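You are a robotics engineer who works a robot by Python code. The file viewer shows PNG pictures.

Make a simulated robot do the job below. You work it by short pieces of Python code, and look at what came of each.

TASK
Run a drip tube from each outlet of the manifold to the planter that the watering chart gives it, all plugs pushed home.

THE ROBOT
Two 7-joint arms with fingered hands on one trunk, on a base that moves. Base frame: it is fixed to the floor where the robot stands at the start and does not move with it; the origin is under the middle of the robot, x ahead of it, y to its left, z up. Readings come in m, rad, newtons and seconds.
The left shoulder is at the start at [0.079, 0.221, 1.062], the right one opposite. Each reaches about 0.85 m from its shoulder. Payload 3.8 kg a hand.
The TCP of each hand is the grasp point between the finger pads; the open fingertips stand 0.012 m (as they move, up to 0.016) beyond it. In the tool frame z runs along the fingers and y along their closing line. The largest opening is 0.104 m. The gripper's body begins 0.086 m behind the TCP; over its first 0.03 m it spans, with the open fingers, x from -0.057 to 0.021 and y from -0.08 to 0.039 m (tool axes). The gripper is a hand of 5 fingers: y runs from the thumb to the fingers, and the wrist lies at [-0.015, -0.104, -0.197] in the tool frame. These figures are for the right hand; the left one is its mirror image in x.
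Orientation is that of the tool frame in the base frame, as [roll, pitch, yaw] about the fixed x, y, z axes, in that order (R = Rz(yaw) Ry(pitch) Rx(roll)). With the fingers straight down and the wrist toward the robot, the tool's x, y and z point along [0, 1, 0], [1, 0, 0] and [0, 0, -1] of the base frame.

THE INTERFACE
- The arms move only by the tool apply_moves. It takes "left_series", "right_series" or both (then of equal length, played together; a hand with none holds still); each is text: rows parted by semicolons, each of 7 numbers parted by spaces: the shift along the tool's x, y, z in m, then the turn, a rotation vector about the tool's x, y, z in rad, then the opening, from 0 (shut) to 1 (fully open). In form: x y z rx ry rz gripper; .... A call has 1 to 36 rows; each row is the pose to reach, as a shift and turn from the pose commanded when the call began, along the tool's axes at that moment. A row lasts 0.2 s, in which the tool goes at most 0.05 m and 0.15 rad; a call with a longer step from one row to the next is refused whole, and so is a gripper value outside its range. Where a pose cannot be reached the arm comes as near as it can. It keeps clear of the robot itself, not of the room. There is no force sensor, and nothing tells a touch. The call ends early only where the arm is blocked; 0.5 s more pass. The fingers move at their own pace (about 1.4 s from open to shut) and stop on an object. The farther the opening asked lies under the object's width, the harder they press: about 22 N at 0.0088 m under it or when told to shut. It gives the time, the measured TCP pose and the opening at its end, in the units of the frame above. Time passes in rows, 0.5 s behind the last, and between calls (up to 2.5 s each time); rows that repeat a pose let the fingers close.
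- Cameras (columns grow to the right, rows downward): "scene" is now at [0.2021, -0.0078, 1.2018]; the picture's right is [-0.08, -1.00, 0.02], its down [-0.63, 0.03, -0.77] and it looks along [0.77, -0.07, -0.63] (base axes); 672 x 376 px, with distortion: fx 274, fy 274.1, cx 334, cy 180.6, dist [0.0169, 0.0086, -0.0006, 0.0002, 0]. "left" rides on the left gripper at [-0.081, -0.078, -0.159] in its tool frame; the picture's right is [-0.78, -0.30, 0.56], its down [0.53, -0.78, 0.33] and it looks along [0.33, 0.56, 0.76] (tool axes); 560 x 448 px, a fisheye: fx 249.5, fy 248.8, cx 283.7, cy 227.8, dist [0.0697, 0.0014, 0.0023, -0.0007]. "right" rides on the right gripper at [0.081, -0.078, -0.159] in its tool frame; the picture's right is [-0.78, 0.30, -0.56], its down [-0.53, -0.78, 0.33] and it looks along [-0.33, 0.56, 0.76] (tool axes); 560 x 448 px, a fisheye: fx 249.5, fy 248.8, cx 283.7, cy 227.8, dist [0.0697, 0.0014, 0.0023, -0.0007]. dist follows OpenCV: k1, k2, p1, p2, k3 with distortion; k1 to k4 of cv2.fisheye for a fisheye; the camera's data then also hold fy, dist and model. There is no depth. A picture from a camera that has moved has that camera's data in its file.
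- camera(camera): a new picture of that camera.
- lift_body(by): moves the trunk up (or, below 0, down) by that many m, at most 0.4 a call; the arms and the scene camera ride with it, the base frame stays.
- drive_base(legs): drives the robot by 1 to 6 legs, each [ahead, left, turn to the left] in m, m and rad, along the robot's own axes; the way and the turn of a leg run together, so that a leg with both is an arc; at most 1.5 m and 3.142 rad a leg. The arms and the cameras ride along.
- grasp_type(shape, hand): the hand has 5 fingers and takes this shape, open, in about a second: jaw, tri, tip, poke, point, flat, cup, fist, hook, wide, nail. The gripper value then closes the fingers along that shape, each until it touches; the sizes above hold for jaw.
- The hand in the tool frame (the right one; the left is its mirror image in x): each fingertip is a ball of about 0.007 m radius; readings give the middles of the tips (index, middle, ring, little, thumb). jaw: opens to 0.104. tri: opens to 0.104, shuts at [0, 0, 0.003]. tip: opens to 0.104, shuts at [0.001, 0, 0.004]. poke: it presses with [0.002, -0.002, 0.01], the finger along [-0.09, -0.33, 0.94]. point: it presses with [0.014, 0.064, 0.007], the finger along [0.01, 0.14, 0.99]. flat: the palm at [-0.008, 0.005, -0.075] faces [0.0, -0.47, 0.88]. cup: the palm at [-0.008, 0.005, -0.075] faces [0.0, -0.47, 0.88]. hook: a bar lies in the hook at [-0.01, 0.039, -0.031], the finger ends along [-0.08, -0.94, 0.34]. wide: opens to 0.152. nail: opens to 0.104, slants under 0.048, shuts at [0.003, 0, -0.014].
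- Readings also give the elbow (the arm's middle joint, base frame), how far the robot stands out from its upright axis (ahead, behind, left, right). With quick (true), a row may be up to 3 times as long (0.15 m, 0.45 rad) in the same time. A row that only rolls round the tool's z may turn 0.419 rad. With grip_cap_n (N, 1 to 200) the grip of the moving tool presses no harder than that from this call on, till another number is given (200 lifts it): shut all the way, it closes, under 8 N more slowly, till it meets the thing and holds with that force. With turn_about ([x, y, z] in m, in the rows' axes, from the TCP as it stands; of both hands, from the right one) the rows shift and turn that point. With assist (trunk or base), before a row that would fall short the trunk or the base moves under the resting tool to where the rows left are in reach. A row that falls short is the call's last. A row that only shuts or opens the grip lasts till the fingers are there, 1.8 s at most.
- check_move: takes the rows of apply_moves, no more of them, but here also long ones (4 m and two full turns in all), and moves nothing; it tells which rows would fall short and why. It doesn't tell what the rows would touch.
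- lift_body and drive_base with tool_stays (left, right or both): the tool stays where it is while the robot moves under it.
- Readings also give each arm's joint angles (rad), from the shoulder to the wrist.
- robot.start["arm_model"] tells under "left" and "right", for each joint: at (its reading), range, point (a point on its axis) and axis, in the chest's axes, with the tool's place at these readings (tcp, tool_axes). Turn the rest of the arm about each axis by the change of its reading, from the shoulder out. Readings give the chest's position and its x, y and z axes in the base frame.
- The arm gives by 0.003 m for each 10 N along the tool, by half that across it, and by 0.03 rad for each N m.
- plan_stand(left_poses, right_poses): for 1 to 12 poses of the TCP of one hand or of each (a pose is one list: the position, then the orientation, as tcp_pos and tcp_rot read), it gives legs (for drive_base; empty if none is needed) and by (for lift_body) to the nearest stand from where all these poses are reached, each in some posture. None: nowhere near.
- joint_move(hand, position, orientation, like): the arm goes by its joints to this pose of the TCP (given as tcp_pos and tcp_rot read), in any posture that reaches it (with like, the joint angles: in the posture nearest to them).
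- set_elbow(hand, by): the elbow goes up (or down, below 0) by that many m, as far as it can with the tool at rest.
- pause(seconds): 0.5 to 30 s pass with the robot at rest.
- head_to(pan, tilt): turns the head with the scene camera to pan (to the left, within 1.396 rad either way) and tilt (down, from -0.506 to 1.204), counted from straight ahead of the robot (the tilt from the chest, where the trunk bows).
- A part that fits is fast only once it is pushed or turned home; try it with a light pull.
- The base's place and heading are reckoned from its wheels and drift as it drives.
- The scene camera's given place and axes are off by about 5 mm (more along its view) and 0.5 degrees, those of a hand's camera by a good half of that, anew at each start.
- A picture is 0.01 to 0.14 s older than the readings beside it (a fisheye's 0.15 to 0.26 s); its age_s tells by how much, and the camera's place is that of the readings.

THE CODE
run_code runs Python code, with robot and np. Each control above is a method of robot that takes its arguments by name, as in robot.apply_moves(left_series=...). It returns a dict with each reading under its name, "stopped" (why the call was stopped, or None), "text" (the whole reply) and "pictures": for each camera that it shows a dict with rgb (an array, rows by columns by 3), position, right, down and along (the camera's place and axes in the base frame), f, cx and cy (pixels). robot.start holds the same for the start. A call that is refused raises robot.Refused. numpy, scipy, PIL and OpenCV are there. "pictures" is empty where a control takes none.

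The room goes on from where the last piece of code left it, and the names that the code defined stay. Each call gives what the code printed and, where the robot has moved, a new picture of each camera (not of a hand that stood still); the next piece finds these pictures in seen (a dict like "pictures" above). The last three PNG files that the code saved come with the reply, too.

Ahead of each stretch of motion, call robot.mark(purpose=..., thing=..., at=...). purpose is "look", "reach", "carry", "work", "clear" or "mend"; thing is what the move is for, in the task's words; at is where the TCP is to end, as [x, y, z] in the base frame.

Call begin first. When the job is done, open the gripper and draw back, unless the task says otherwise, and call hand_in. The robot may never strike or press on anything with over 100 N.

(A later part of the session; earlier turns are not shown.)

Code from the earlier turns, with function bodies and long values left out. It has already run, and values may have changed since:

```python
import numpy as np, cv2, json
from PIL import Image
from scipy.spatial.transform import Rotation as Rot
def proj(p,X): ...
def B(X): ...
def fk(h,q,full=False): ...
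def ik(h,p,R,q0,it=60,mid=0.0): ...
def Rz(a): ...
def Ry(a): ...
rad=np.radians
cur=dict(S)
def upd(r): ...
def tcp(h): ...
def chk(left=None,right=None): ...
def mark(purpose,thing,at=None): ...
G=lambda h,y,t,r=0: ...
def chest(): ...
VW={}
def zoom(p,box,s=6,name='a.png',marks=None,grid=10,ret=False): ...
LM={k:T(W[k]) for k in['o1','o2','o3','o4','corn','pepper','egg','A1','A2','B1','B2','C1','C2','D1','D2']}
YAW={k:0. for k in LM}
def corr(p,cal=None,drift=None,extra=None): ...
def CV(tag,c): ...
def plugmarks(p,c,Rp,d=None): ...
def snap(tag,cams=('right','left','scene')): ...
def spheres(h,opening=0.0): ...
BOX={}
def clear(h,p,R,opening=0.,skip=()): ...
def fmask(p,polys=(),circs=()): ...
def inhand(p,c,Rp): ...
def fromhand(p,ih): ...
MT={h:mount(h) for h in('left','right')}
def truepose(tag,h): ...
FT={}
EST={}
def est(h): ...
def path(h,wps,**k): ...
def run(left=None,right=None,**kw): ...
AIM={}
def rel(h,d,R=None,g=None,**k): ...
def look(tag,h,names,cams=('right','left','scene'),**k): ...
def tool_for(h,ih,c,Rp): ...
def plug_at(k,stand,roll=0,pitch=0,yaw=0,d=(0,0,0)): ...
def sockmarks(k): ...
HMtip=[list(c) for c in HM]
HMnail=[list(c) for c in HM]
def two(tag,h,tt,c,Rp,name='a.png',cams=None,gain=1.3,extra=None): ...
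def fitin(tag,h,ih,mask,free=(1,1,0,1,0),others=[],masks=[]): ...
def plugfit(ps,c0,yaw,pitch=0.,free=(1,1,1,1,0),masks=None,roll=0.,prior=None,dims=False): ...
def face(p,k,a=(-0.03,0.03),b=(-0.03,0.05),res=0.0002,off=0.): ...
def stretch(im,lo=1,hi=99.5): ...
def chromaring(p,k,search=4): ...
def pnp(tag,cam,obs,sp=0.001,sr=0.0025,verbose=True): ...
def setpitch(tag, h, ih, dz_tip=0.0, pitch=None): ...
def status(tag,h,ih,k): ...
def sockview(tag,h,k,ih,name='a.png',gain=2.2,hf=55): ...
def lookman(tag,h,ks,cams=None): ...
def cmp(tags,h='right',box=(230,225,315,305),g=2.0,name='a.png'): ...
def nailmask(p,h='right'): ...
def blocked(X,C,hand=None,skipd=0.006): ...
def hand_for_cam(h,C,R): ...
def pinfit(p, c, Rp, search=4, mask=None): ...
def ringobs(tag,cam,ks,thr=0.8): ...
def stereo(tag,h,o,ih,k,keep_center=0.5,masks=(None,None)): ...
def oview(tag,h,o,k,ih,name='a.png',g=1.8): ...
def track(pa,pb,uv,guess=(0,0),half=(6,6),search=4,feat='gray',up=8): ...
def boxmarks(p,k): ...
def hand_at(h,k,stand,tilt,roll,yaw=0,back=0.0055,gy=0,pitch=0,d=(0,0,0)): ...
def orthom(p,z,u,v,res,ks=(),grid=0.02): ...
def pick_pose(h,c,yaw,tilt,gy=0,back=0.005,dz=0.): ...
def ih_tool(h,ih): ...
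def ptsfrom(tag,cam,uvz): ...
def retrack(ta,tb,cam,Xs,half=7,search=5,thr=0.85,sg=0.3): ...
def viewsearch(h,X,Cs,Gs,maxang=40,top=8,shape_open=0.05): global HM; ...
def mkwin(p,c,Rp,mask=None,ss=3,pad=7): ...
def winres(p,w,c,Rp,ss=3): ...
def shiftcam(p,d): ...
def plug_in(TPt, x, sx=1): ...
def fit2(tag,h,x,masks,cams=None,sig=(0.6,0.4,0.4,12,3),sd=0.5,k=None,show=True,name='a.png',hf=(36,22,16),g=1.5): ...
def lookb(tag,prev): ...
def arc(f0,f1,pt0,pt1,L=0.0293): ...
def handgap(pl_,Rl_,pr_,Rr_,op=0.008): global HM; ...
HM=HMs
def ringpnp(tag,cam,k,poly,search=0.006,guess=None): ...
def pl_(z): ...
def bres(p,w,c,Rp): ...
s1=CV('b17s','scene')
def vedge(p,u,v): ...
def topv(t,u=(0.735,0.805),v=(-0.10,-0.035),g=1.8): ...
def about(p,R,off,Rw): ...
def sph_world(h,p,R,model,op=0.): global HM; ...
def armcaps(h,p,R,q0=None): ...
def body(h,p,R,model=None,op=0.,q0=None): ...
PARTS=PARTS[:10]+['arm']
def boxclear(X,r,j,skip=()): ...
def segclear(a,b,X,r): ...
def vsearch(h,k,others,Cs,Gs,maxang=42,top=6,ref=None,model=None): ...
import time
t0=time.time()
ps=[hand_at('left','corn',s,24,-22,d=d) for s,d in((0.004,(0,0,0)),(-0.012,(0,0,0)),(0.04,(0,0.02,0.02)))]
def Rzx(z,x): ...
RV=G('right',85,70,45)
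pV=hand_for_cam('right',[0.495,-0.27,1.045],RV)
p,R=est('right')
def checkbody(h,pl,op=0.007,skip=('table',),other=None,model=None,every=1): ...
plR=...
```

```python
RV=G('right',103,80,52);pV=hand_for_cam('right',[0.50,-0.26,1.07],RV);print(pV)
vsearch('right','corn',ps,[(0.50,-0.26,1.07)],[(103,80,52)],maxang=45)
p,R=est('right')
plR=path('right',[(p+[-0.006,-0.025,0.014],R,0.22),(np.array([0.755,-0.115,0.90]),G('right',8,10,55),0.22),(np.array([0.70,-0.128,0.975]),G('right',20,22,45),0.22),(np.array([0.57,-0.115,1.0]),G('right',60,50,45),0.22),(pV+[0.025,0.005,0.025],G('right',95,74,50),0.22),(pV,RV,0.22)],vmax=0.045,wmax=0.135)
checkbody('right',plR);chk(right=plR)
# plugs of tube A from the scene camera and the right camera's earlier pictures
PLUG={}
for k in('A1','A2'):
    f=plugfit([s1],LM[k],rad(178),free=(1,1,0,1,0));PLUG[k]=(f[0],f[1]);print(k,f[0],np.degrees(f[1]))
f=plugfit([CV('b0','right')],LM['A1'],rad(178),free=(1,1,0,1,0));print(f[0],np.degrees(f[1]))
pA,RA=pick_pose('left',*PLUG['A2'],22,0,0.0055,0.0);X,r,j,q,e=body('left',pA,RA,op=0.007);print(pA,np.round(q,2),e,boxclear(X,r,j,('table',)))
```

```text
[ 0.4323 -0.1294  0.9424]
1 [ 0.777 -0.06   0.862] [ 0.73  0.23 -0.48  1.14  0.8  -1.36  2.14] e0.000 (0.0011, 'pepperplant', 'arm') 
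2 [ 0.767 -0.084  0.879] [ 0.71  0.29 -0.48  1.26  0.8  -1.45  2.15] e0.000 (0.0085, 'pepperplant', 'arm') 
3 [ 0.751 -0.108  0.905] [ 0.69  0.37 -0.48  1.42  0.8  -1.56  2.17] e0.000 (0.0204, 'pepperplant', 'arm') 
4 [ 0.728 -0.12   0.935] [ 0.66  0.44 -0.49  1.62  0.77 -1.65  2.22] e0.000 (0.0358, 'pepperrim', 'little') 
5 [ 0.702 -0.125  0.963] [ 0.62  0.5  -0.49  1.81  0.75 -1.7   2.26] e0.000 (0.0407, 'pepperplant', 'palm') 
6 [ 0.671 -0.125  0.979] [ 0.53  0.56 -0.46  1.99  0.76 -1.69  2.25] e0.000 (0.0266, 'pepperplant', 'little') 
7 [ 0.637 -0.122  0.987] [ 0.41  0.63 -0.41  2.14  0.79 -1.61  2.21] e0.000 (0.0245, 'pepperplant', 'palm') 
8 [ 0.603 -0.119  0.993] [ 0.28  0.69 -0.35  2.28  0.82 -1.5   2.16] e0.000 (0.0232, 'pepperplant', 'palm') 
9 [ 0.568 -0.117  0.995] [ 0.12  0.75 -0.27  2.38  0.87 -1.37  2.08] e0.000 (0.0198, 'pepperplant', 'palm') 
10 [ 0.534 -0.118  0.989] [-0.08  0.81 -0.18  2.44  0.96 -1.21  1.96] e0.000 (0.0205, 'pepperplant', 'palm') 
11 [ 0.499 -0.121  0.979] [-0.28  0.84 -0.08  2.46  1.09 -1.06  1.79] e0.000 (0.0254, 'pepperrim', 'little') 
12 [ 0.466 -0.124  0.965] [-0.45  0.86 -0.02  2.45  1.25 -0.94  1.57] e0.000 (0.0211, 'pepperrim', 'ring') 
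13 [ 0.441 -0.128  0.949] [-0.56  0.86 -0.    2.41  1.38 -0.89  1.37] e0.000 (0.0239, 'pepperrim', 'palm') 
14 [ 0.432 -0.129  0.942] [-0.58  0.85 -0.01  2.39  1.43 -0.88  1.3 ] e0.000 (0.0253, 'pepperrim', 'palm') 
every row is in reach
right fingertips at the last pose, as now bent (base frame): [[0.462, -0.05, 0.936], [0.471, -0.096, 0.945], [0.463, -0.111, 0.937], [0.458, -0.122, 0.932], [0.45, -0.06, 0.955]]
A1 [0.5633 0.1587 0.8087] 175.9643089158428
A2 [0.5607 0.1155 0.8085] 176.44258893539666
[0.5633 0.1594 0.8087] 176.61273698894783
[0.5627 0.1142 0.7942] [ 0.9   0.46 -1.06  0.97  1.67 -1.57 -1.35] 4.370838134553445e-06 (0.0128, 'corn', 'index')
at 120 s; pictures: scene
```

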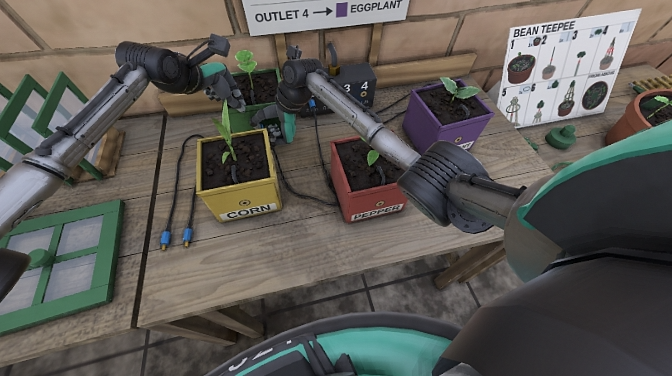

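```python
p,R=est('right')
mark('clear','plug in the beans socket',pV)
run(right=[(p,R,0.22)],grip_cap_n=7)
plR=path('right',[(p+[-0.006,-0.025,0.014],R,0.22),(np.array([0.755,-0.115,0.90]),G('right',8,10,55),0.22),(np.array([0.70,-0.128,0.975]),G('right',20,22,45),0.22),(np.array([0.57,-0.115,1.0]),G('right',60,50,45),0.22),(pV+[0.025,0.005,0.025],G('right',95,74,50),0.22),(pV,RV,0.22)],vmax=0.045,wmax=0.135)
pl_,Rl_=AIM['left'];EST['left']=AIM['left']
plL=[(pl_+[0,0,min(0.045,0.012*(i+1))],Rl_,0.03) for i in range(len(plR))]
run(left=plL,right=plR)
tt=look('b24','left',['corn','o2','o3','o4','pepper','egg','A1','A2'])
q=CV('b24','left');u=np.round(proj(q,B(LM['beans']))).astype(int)
Image.fromarray(np.hstack([topv('b24',u=(0.74,0.81),v=(-0.1,-0.03),g=1.5),cv2.resize(zoom(CV('b24','scene'),(240,105,290,155),14,ret=True),(700,700))])).save('a.png')
```

```text
right t=122.2 p=[ 0.7777 -0.0497  0.8561] gap=0.0230 q=[0.742, 0.201, -0.49, 1.103, 0.787, -1.335, 2.142] err=[-1.6897  1.2509 -0.4   ] rerr=[-0.0029  0.0013  0.0027]
  tips [0.0026, 0.0188, -0.0129] [0.0019, -0.0187, -0.0156]
left t=126.0 p=[ 0.7956 -0.035   0.9643] gap=0.0033 q=[1.134, 0.223, -1.019, 1.131, 0.923, -0.99, 0.588] err=[ 2.375  -0.3412  0.3832] rerr=[-0.003  -0.0003 -0.0002]
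  tips [-0.0014, 0.0091, 0.0036] [0.0003, -0.0089, 0.0033]
right t=126.0 p=[ 0.4286 -0.1286  0.9431] gap=0.0230 q=[-0.593, 0.836, 0.002, 2.409, 1.403, -0.892, 1.312] err=[-3.6829  0.7234  0.6743] rerr=[-0.0041 -0.0049 -0.0014]
  tips [0.0026, 0.0188, -0.0129] [0.0019, -0.0187, -0.0156]
b24 right  A1(-1.2,0.0) A2(-0.9,0.3)
 ex [ 0.0959 -0.3549 -0.6062 -2.4128 -0.2233  0.0388] res [0.2 0.2]
b24 left  o2(0.6,-0.8|0.95) o3(0.4,-0.6|0.95) o4(0.3,-0.8|0.94)
 ex [-0.224   0.6026 -0.2497  1.3406  0.6925 -0.4204] res [0.1 0.1 0.1]
b24 scene  corn(0.1,-0.0|0.85) o2(0.1,-0.1|0.96) o3(0.1,-0.0|0.98) o4(0.1,-0.2|0.95) egg(0.2,-0.1|0.91) A1(0.2,0.1) A2(-0.0,0.0)
 ex [ 0.1481  0.0253 -0.1725  0.4695  0.1808 -0.1222] res [0.  0.  0.  0.1 0.  0.1 0.1]
true-aim [ 0.7582 -0.2939 -0.5718] [-0.0039 -0.0002 -0.0019]
Traceback (most recent call last):
  File "code131", line 11, in <module>
    Image.fromarray(np.hstack([topv('b24',u=(0.74,0.81),v=(-0.1,-0.03),g=1.5),cv2.resize(zoom(CV('b24','scene'),(240,105,290,155),14,ret=True),(700,700))])).save('a.png')
                    ~~~~~~~~~^^^^^^^^^^^^^^^^^^^^^^^^^^^^^^^^^^^^^^^^^^^^^^^^^^^^^^^^^^^^^^^^^^^^^^^^^^^^^^^^^^^^^^^^^^^^^^^^^^^^^^^^^^^^^^^^^^^^^^^^^^^^^^
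ValueError: all the input array dimensions except for the concatenation axis must match exactly, but along dimension 0, the array at index 0 has size 701 and the array at index 1 has size 700
at 126 s; pictures: scene, right, left
```

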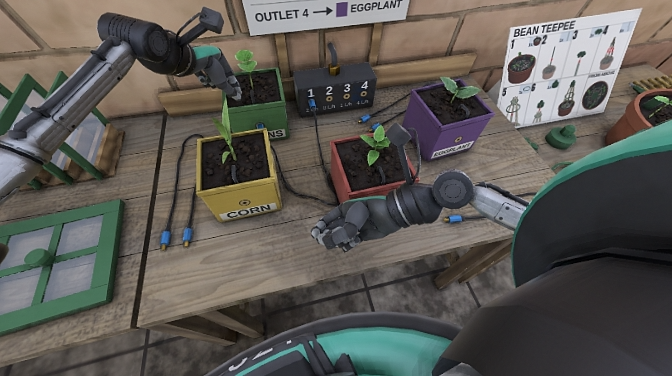

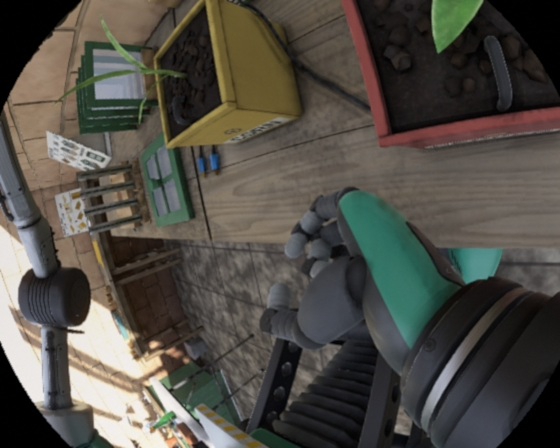

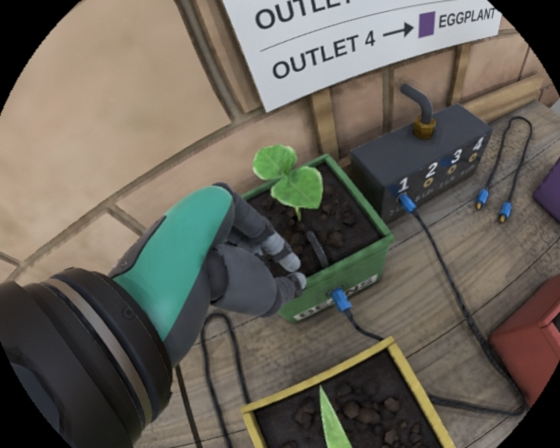

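```python
Image.fromarray(np.hstack([cv2.resize(topv('b24',u=(0.74,0.81),v=(-0.1,-0.03),g=1.5),(700,700)),cv2.resize(zoom(dict(q,rgb=np.clip(q['rgb']*1.5,0,255).astype(np.uint8)),(315,272,365,322),14,marks=plugmarks(q,LM['beans']-[0.0131,0,0],Rz(0)),ret=True),(700,700)),cv2.resize(zoom(CV('b24','right'),(195,100,265,170),10,ret=True),(700,700))])).save('a.png')
mid=(PLUG['A1'][0]+PLUG['A2'][0])/2;RW=G('left',-100,4);TIP=np.array([0,0,0.0035])
pW=np.r_[mid[0]+0.001,mid[1],0.8125]-RW@TIP
pl_,Rl_=est('left')
plL=path('left',[(np.array([0.76,0.07,0.975]),G('left',-97,14),0.03),(np.array([0.65,0.135,0.94]),RW,0.03),(pW+[0.012,0.003,0.055],RW,0.03),(pW+[0,0,0.022],RW,0.03)],vmax=0.045)
checkbody('left',plL,op=0,model=HMtip)
```

```text
1 [ 0.791 -0.025  0.964] [ 1.12  0.26 -1.02  1.17  0.93 -1.    0.58] e0.000 (0.0083, 'beansplant', 'index') 
2 [0.78  0.006 0.968] [ 1.11  0.35 -1.01  1.25  0.94 -1.03  0.56] e0.000 (0.0302, 'cornplant', 'thumb') 
3 [0.765 0.044 0.971] [ 1.09  0.45 -0.99  1.35  0.97 -1.06  0.52] e0.000 (0.0465, 'cornplant', 'thumb') 
4 [0.743 0.075 0.968] [ 1.06  0.56 -0.99  1.48  0.97 -1.08  0.51] e0.000 (0.0399, 'cornrim', 'thumb') 
5 [0.711 0.098 0.959] [ 1.    0.68 -0.99  1.63  0.95 -1.09  0.53] e0.000 (0.0449, 'cornrim', 'index') 
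6 [0.677 0.118 0.947] [ 0.94  0.8  -0.99  1.77  0.91 -1.08  0.55] e0.000 (0.057, 'cornrim', 'index') 
7 [0.644 0.131 0.93 ] [ 0.87  0.91 -1.    1.89  0.87 -1.04  0.58] e0.000 (0.0658, 'cornrim', 'index') 
8 [0.613 0.137 0.905] [ 0.78  0.99 -1.01  1.98  0.81 -0.98  0.63] e0.000 (0.0655, 'cornrim', 'index') 
9 [0.585 0.139 0.874] [ 0.69  1.05 -1.04  2.03  0.72 -0.91  0.69] e0.000 (0.0632, 'cornrim', 'index') 
10 [0.568 0.138 0.847] [ 0.63  1.06 -1.06  2.04  0.64 -0.85  0.73] e0.000 (0.0604, 'cornrim', 'index') 
11 [0.563 0.137 0.838] [ 0.6   1.06 -1.07  2.03  0.61 -0.83  0.74] e0.000 (0.0599, 'cornrim', 'index')
at 126 s; pictures: none, as the robot has not moved
```

```python
q=CV('b24','left')
im=np.hstack([cv2.resize(topv('b24',u=(0.74,0.81),v=(-0.1,-0.03),g=1.5),(700,700)),cv2.resize(zoom(dict(q,rgb=np.clip(q['rgb']*1.5,0,255).astype(np.uint8)),(315,272,365,322),14,marks=plugmarks(q,LM['beans']-[0.0131,0,0],Rz(0)),ret=True),(700,700)),cv2.resize(zoom(CV('b24','right'),(195,100,265,170),10,ret=True),(700,700))])
Image.fromarray(cv2.resize(im,None,fx=0.85,fy=0.85)).save('c.png')
```

```text
at 126 s; pictures: c.png
```

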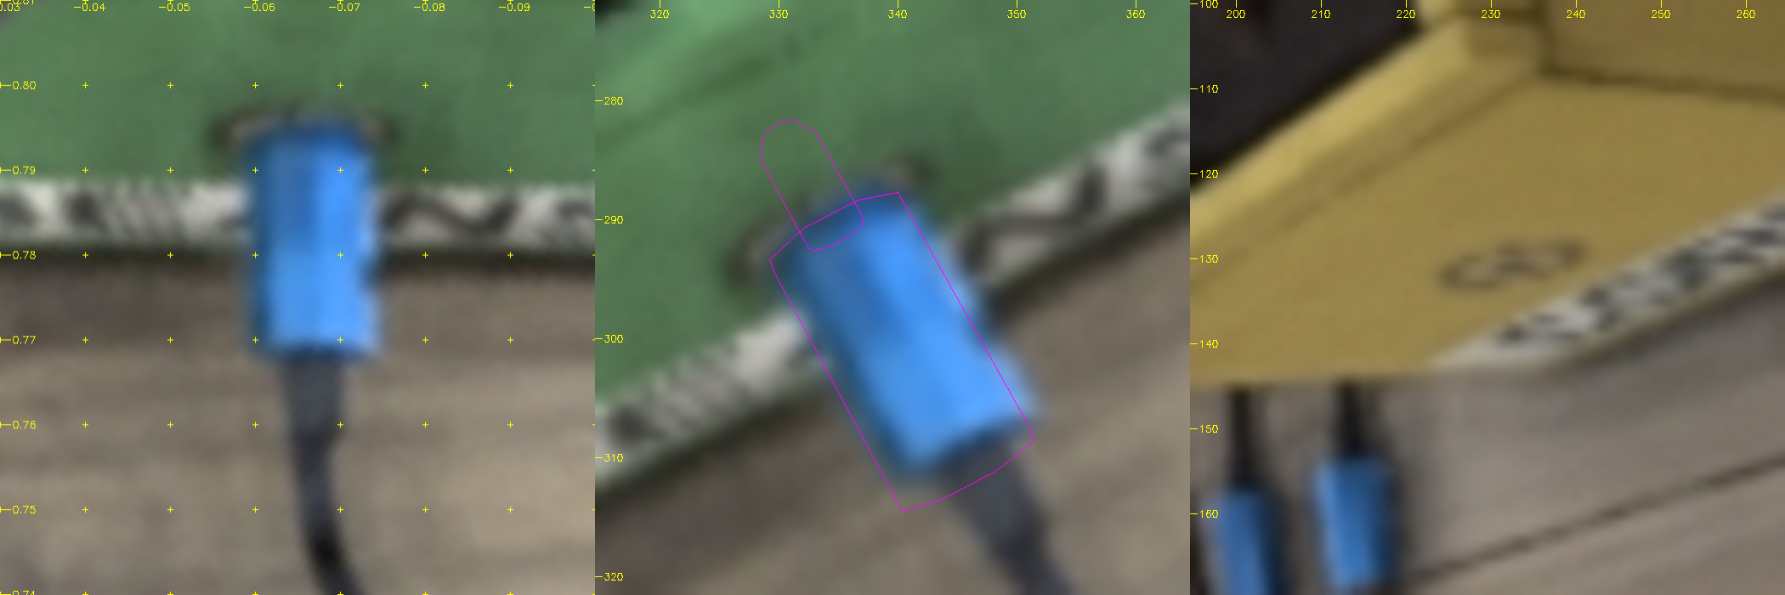

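```python
LM['beans']=np.array([0.7942,-0.066,0.8618])
mark('reach','plugs of the left tube, to part them',pW+[0,0,0.022])
run(left=plL)
snap('a0');FT['a0']={x:np.array(cur[x+'_fingertips']) for x in('left','right')}
q=CV('a0','left');pp,R=tcp('left');tt=pp+FT['a0']['left']@R.T;print(tt[[0,4]])
mk=list(proj(q,B(tt[[0,4]])))
for k in('A1','A2'): mk+=plugmarks(q,PLUG[k][0],Rz(PLUG[k][1]))
p=CV('a0','right');mk2=list(proj(p,B(tt[[0,4]])))
for k in('A1','A2'): mk2+=plugmarks(p,PLUG[k][0],Rz(PLUG[k][1]))
Image.fromarray(np.hstack([zoom(q,(230,210,350,330),7,marks=mk,ret=True),zoom(p,(170,125,240,195),12,marks=mk2,ret=True)])).save('a.png')
```

```text
left t=128.7 p=[0.5624 0.1341 0.8423] gap=0.0033 q=[0.621, 1.068, -1.07, 2.049, 0.62, -0.848, 0.749] err=[-0.6407 -3.1902  4.3085] rerr=[-0.0001  0.0006 -0.0022]
  tips [-0.0014, 0.0091, 0.0036] [0.0003, -0.0089, 0.0033]
[[0.5711 0.1309 0.8388]
 [0.5537 0.1357 0.839 ]]
at 129 s; pictures: scene, left, a.png
```

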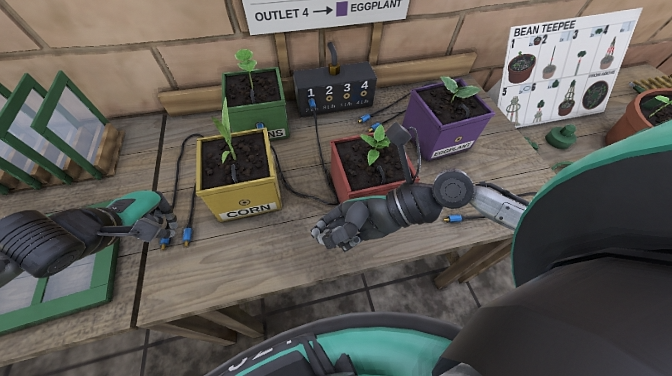

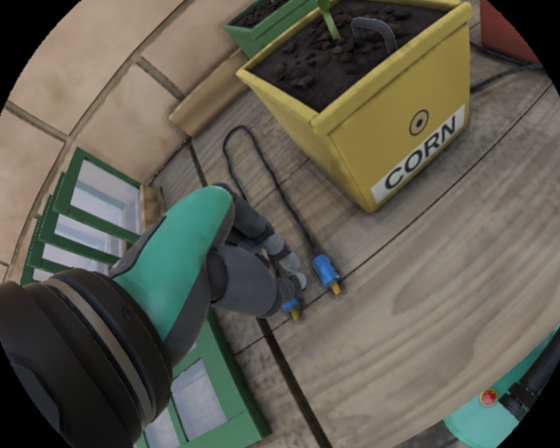

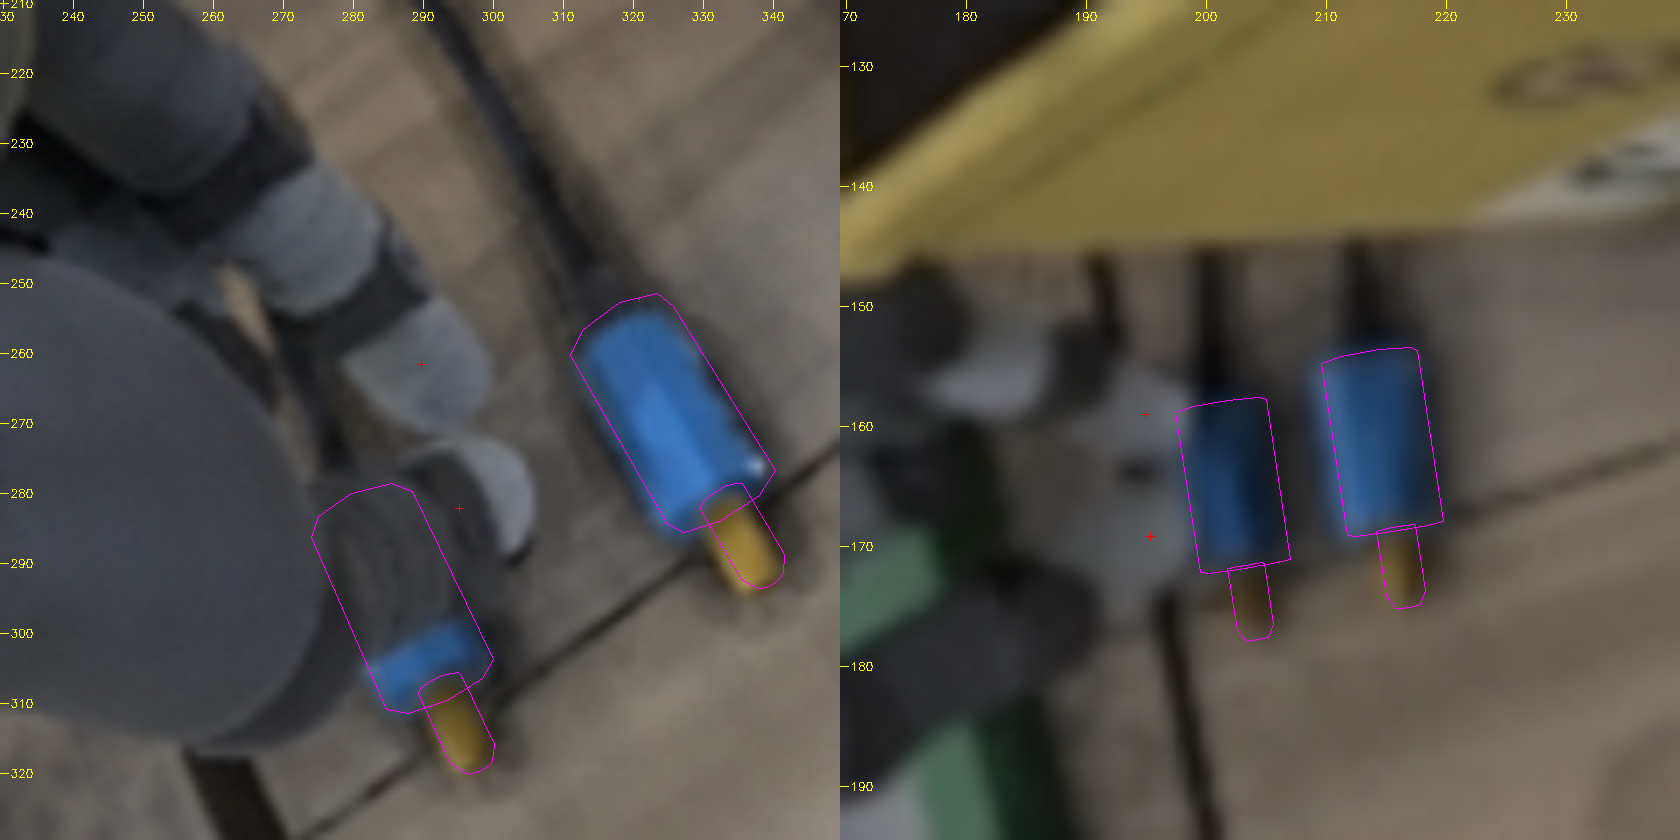

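```python
EST.pop('left',None)
pW=np.r_[mid[0]+0.001,mid[1],0.811]-RW@TIP
mark('work','outer plug of the left tube, pushed aside',pW+[0,0.034,0])
pl=path('left',[(pW,RW,0.03)],n=3)
pl+=[(pW+[0,d,0],RW,0.03) for d in(0.008,0.022,0.033)]+[(pW+[0,0.031,0.012],RW,0.03),(pW+[0,0.025,0.035],G('left',-106,6),0.03),(pW+[0,0.02,0.05],G('left',-112,8),0.03)]
run(left=pl)
pA,RA=pick_pose('left',*PLUG['A2'],22,0,0.0055,0.024)
mark('reach','inner plug of the left tube',pA)
upd(robot.grasp_type(shape='nail',hand='left'))
pl=path('left',[(pW+[0,0.012,0.052],G('left',-140,14),0.4),(pA+[0,0.008,0.02],G('left',-175,21),0.24),(pA,RA,0.24)])
print(min(clear('left',p,R,0.007+0.05*(g-0.24),('table',))[0] for p,R,g in pl))
run(left=pl)
snap('a1');FT['a1']={x:np.array(cur[x+'_fingertips']) for x in('left','right')}
q=CV('a1','left');pp,R=tcp('left');tt=pp+FT['a1']['left']@R.T;print(tt[[0,4]])
mk=list(proj(q,B(tt[[0,4]])))+plugmarks(q,PLUG['A2'][0],Rz(PLUG['A2'][1]))
p=CV('a1','right');mk2=list(proj(p,B(tt[[0,4]])))+plugmarks(p,PLUG['A2'][0],Rz(PLUG['A2'][1]))
Image.fromarray(np.hstack([zoom(q,(230,220,350,340),7,marks=mk,ret=True),zoom(p,(170,125,240,195),12,marks=mk2,ret=True)])).save('a.png')
```

```text
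left t=131.0 p=[0.5644 0.1619 0.8617] gap=0.0032 q=[0.714, 1.173, -1.086, 1.97, 1.094, -0.7, 0.265] err=[ 1.369   4.5457 -2.7915] rerr=[ 0.0036 -0.0008  0.0002]
  tips [-0.0014, 0.0091, 0.0036] [0.0003, -0.0089, 0.0033]
(0.0128, 'corn', 'index')
left t=135.0 p=[0.5638 0.1179 0.8154] gap=0.0249 q=[0.974, 0.527, -1.175, 1.033, 1.785, -1.543, -1.325] err=[ 1.0678  3.7889 -2.8406] rerr=[-0.0034 -0.0008 -0.0005]
  tips [-0.0023, 0.0194, -0.0138] [-0.0023, -0.0204, -0.0154]
[[0.5656 0.0984 0.8291]
 [0.5687 0.1381 0.8305]]
at 135 s; pictures: scene, left, a.png
```

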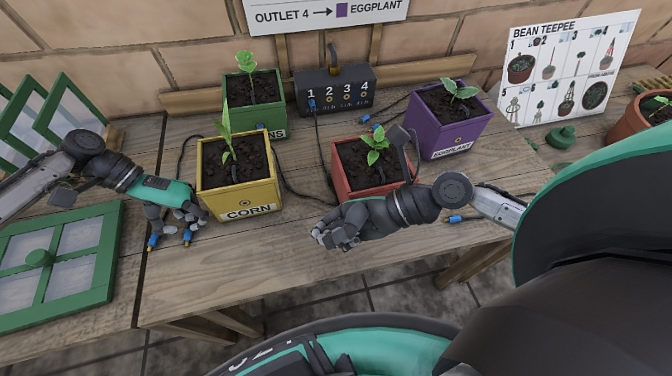

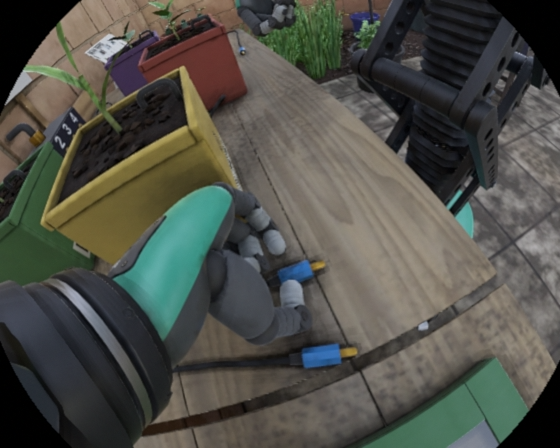

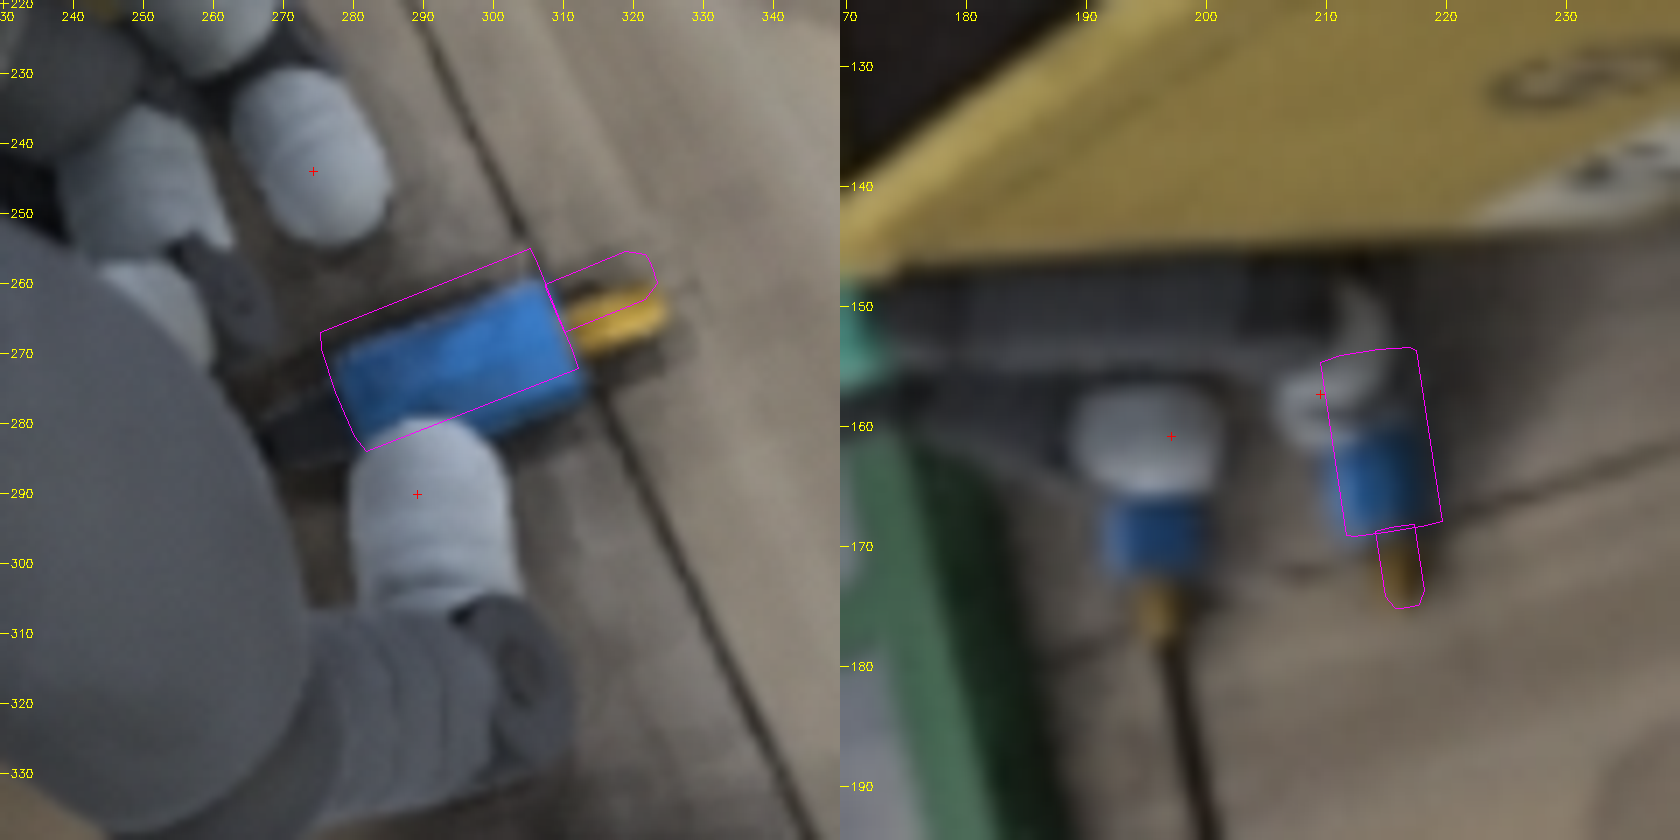

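```python
q=corr(VW['a1']['left']);mk=fmask(q,circs=[(290,291,13),(274,244,13)])
f=plugfit([q],PLUG['A2'][0]+[0,0.003,0],PLUG['A2'][1],free=(1,1,0,1,0),masks=[mk]);print(f[0]-PLUG['A2'][0],np.degrees(f[1]))
EST.pop('left',None);cA,yA=f[0],(f[1]+PLUG['A2'][1])/2
pG,RG=pick_pose('left',cA,yA,22,0,0.006,0.0)
mark('reach','inner plug of the left tube',pG)
run(left=path('left',[(pG+[0,0,0.008],RG,0.24),(pG,RG,0.24)],n=3,smooth=0.005))
def pickcheck(tag,h,c,y,name='a.png'):
    snap(tag,(h,));FT[tag]={x:np.array(cur[x+'_fingertips']) for x in('left','right')}
    p=corr(VW[tag][h]);pp,R=tcp(h);tt=pp+FT[tag][h]@R.T;uv=proj(p,B(tt[[0,4]]));mk=fmask(p,circs=[(*uv[0],13),(*(uv[1]+[0,2]),13)])
    f=plugfit([p],c,y,free=(1,1,0,1,0),masks=[mk]);m=tt[[0,4]].mean(0)
    print('plug moved',(f[0]-c)*1000,'yaw',np.degrees(f[1]),'pinch-plug (along,left,up)',np.round(Rz(f[1]).T@(m-f[0])*1000,1),'tips z',tt[[0,4],2])
    u=np.round(proj(p,B(f[0]))).astype(int);zoom(dict(p,rgb=np.clip(p['rgb']*1.3,0,255).astype(np.uint8)),(u[0]-48,u[1]-48,u[0]+48,u[1]+48),8,marks=plugmarks(p,f[0],Rz(f[1]))+list(uv),name=name)
    return f[0],f[1],Rz(f[1]).T@(m-f[0])
cA2,yA2,off=pickcheck('a2','left',cA,yA)
```

```text
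[0.0001 0.0036 0.    ] 174.98511728959792
left t=136.0 p=[0.5632 0.1179 0.7946] gap=0.0249 q=[0.979, 0.494, -1.223, 0.963, 1.798, -1.511, -1.374] err=[-0.1405  0.1339  0.3594] rerr=[ 0.0052 -0.0003  0.0058]
  tips [-0.0023, 0.0194, -0.0138] [-0.0023, -0.0204, -0.0154]
plug moved [1.2035 1.5036 0.    ] yaw 175.07615677121493 pinch-plug (along,left,up) [-4.7  2.2  0.5] tips z [0.8082 0.8098]
at 136 s; pictures: scene, left, a.png
```

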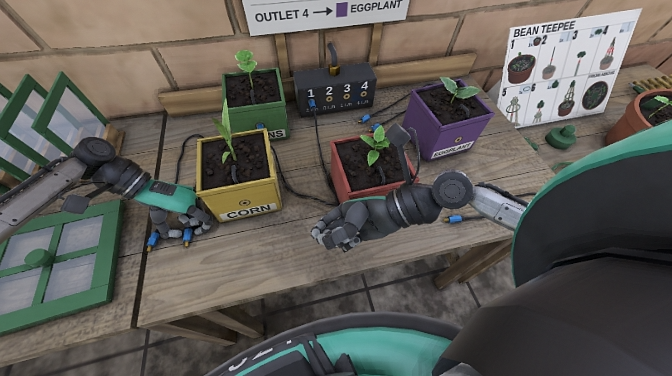

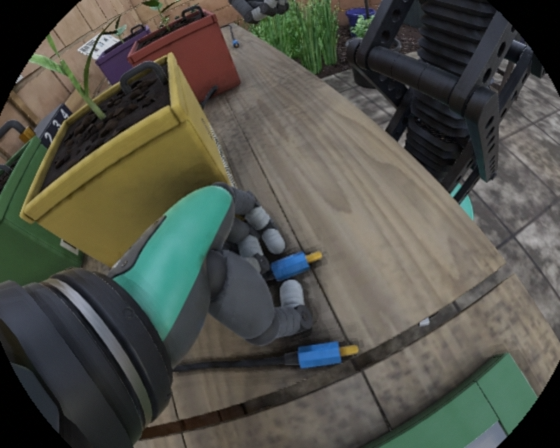

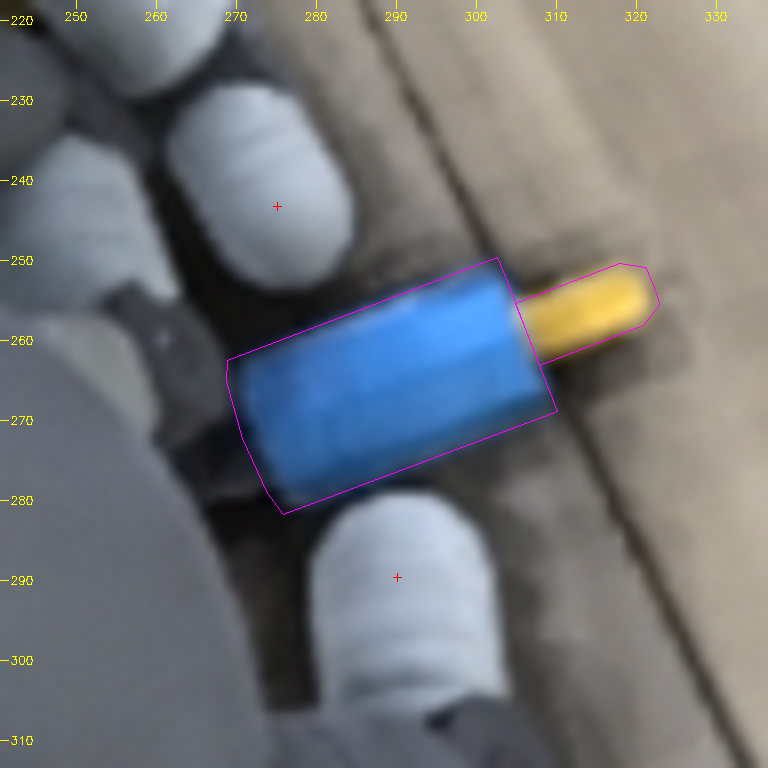

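```python
def grab(h,tag,off,y,back=0.006,thing='plug',lift=(0.006,0.014,0.024,0.034),dz=-0.002,cap=14):
    p,R=est(h);d=Rz(y)@np.array([np.clip(-back-off[0],-0.003,0.003),np.clip(-off[1]*0.8,-0.003,0.003),dz])
    mark('reach',thing,p+d)
    run(**{h:[(p+d,R,0.24),(p+d,R,0.24),(p+d,R,0.0),(p+d,R,0.0)]},grip_cap_n=7)
    snap(tag+'g',(h,));FT[tag+'g']={x:np.array(cur[x+'_fingertips']) for x in('left','right')}
    mark('carry',thing,p+d+[0,0,lift[-1]])
    run(**{h:[(p+d+[0,0,z],R,0) for z in lift]},grip_cap_n=cap)
    snap(tag+'l',('left','right'));FT[tag+'l']={x:np.array(cur[x+'_fingertips']) for x in('left','right')}
grab('left','a3',off,yA2,thing='inner plug of the left tube')
cmp(['a2','a3g','a3l'],h='left',box=(250,225,335,305),g=1.4)
```

```text
left t=137.5 p=[0.5656 0.1194 0.7932] gap=0.0119 q=[0.981, 0.487, -1.222, 0.948, 1.796, -1.513, -1.382] err=[0.8919 0.0695 0.9594] rerr=[ 0.0049 -0.0043  0.0058]
  tips [-0.0029, 0.0117, -0.0141] [-0.0024, -0.0144, -0.0151]
left t=138.8 p=[0.5655 0.1212 0.8254] gap=0.0088 q=[1.002, 0.545, -1.197, 1.059, 1.805, -1.548, -1.307] err=[ 0.7307  1.8342 -0.8406] rerr=[ 0.005  -0.0033  0.0078]
  tips [-0.0023, 0.0108, -0.0147] [-0.0031, -0.0127, -0.0146]
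at 139 s; pictures: scene, left, a.png
```

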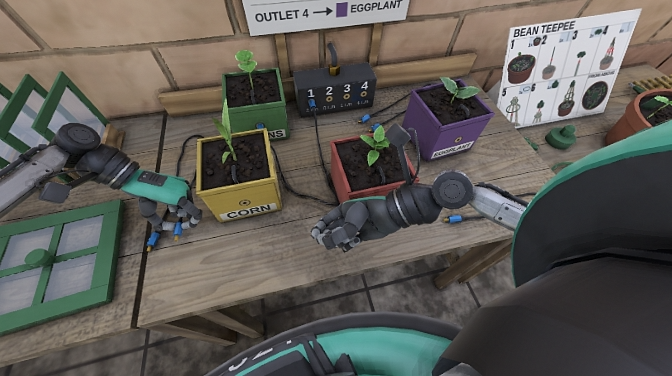

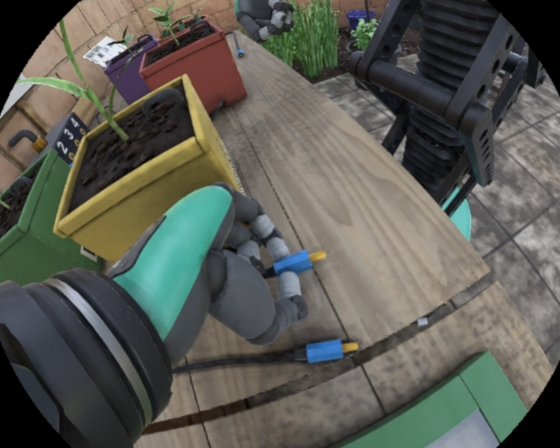

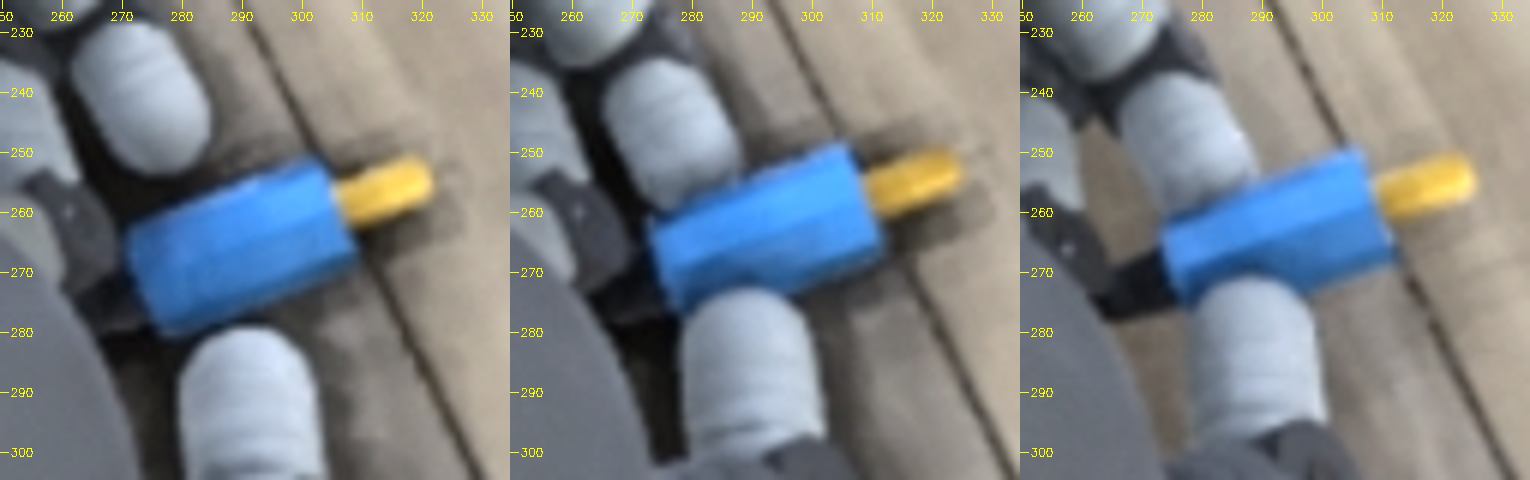

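```python
MX=np.diag([-1.,1,1])
def plug_inL(TPt,x):
    pp,R=TPt;Rt=Ry(rad(x[3]))@Rz(rad(x[4]));c=pp+R@MX@(np.array([0.0033,-0.0013,-0.0142])+Rt@(np.array(x[:3])*1e-3));return c,R@MX@Rt@MX@Ry(np.pi)
PIN_={'left':plug_inL,'right':plug_in}
def x_of(h,TPt,c,Rp):
    pp,R=TPt;M=MX if h=='left' else np.eye(3);a=M@R.T@Rp[:,0];ps=np.arcsin(a[1]);th=np.arctan2(-a[2],a[0]);Rt=Ry(th)@Rz(ps)
    return np.r_[Rt.T@(M@R.T@(c-pp)-[0.0033,-0.0013,-0.0142])*1000,np.degrees([th,ps])]
def fingermask(tag,h,p=None):
    p=p or CV(tag,h);pp,R=fromhand(p,MT[h]);ft=FT[tag][h];out=[]
    for j,(r,k) in zip((0,4),((10.5,0),(12,1))):
        a=ft[j];b=a+np.array([0,0.02*(1 if j==0 else -1),-0.003]);uv=proj(p,B(pp+np.linspace(a,b,5)@R.T));out+=[(*u,r) for u in uv]
    u=proj(p,B(pp+R@(ft[4]+[0,0.003,0])));out.append((*u,10))
    return fmask(p,circs=out)
def ontable(tag,h,c,y):
    p=CV(tag,h);f=plugfit([p],c,y,free=(1,1,0,1,0),masks=[fingermask(tag,h)]);return x_of(h,truepose(tag,h),f[0],Rz(f[1]))
XA=ontable('a3g','left',cA2,yA2);print(XA)
XA,_=fit2('a3l','left',XA,(fingermask('a3l','left'),),cams=('left',),sig=(1,1,0.4,1.5,2),k='corn')
def tool_x(h,x,c,Rp):
    c0,R0=PIN_[h]((np.zeros(3),np.eye(3)),x);R=Rp@R0.T;return c-R@c0,R
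pS,RS=tool_x('left',XA,*plug_at('corn',0.012,roll=-22));print(pS)
p1,R1=est('left');oR=body('right',*est('right'),op=0.007)
wp=[(np.array([0.53,0.115,0.845]),G('left',-172,22,0),0),(np.array([0.485,0.085,0.858]),G('left',-130,22,0),0),(np.array([0.485,0.03,0.86]),G('left',-75,22,-5),0),(np.array([0.505,-0.005,0.856]),G('left',-30,22,-15),0),(pS+[-0.012,0,0.002],G('left',-6,22,-21),0),(pS,RS,0)]
pl=path('left',wp,vmax=0.04,wmax=0.135);checkbody('left',pl,op=0,other=oR,every=2);chk(left=pl)
```

```text
[  7.8362   0.6364  -0.9921 -22.0007  -2.5858]
a3l x [  7.7   0.2  -1.  -20.5  -4. ] d [0. 0. 0.] tip [-39.8 142.6 -20.8] ypr [172.2  -1.5  -0.3] cost 34
[ 0.5346 -0.0199  0.8473]
1 [0.559 0.119 0.829] [ 0.98  0.58 -1.19  1.12  1.81 -1.52 -1.27] e0.000 (0.0212, 'corn', 'index') 0.229
3 [0.528 0.112 0.845] [ 0.88  0.8  -1.14  1.46  1.84 -1.33 -0.99] e0.000 (0.0244, 'cornrim', 'middle') 0.214
5 [0.51  0.102 0.851] [ 0.78  0.95 -1.11  1.69  1.81 -1.09 -0.73] e0.000 (0.0296, 'cornrim', 'middle') 0.206
7 [0.494 0.091 0.855] [ 0.7   1.1  -1.11  1.9   1.7  -0.84 -0.43] e0.000 (0.0393, 'cornrim', 'middle') 0.199
9 [0.485 0.078 0.858] [ 0.66  1.19 -1.15  2.07  1.42 -0.64  0.03] e0.000 (0.0447, 'cornrim', 'index') 0.195
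11 [0.485 0.063 0.859] [ 0.6   1.19 -1.15  2.19  0.95 -0.62  0.65] e0.000 (0.0415, 'cornrim', 'index') 0.192
13 [0.485 0.048 0.859] [ 0.48  1.13 -1.09  2.28  0.54 -0.78  1.16] e0.000 (0.0409, 'cornrim', 'index') 0.172
15 [0.485 0.033 0.86 ] [ 0.39  1.02 -1.05  2.34  0.28 -1.04  1.49] e0.000 (0.0429, 'cornrim', 'index') 0.142
17 [0.49  0.021 0.859] [ 0.35  0.87 -1.04  2.33  0.15 -1.28  1.71] e0.000 (0.0433, 'cornrim', 'index') 0.126
19 [0.497 0.009 0.858] [ 0.33  0.71 -1.03  2.29  0.07 -1.5   1.89] e0.000 (0.0441, 'corn', 'index') 0.122
21 [ 0.504 -0.002  0.856] [ 0.31  0.55 -1.02  2.22  0.01 -1.69  2.06] e0.000 (0.0466, 'corn', 'index') 0.107
23 [ 0.513 -0.012  0.853] [ 0.3   0.41 -0.98  2.14 -0.04 -1.81  2.24] e0.000 (0.0486, 'corn', 'index') 0.093
25 [ 0.526 -0.019  0.849] [ 0.29  0.27 -0.93  2.03 -0.08 -1.91  2.4 ] e0.000 (0.0344, 'cornplant', 'camera') 0.078
27 [ 0.535 -0.02   0.847] [ 0.3   0.19 -0.89  1.95 -0.09 -1.97  2.47] e0.000 (0.0189, 'cornplant', 'camera') 0.078
every row is in reach
left fingertips at the last pose, as now bent (base frame): [[0.524, 0.097, 0.856], [0.498, 0.092, 0.896], [0.483, 0.085, 0.899], [0.47, 0.081, 0.9], [0.529, 0.076, 0.866]]
at 139 s; pictures: scene, a.png
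```

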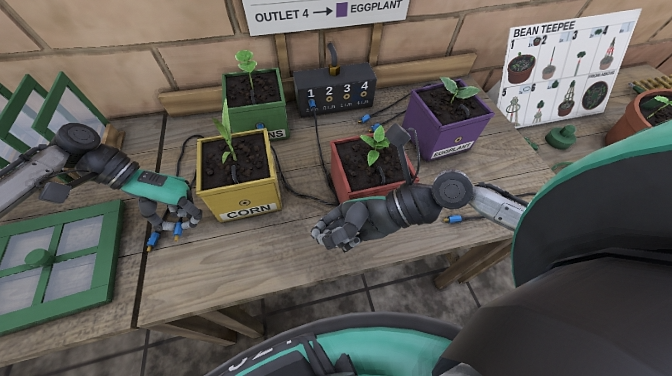

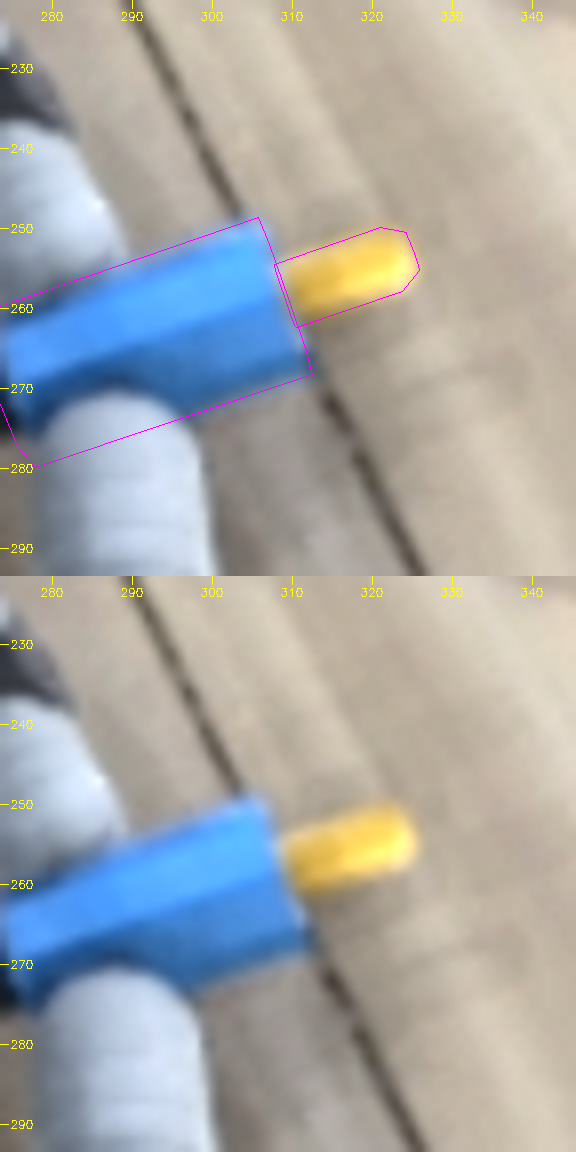

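```python
pS,RS=tool_x('left',XA,*plug_at('corn',0.012,roll=-27))
wp=[(np.array([0.53,0.115,0.845]),G('left',-172,22,0),0),(np.array([0.48,0.085,0.858]),G('left',-130,22,0),0),(np.array([0.478,0.02,0.86]),G('left',-75,22,-5),0),(np.array([0.50,-0.018,0.856]),G('left',-30,22,-17),0),(pS+[-0.012,-0.002,0.002],G('left',-4,21,-26),0),(pS,RS,0)]
pl=path('left',wp,vmax=0.045,wmax=0.14)
mark('carry','plug to the corn planter',pS)
run(left=pl)
snap('a4');FT['a4']={x:np.array(cur[x+'_fingertips']) for x in('left','right')}
EST.pop('left',None)
oview('a4','left','right','corn',inhand(CV('a4','left'),*plug_inL(truepose('a4','left'),XA)),g=1.3)
```

```text
left t=144.6 p=[ 0.5355 -0.0234  0.8476] gap=0.0084 q=[0.271, 0.201, -0.84, 1.983, -0.03, -1.922, 2.466] err=[ 0.9009 -2.2186 -0.1805] rerr=[0.0063 0.0034 0.0026]
  tips [-0.004, 0.0106, -0.014] [-0.0035, -0.0144, -0.0155]
at 145 s; pictures: scene, left, a.png
```

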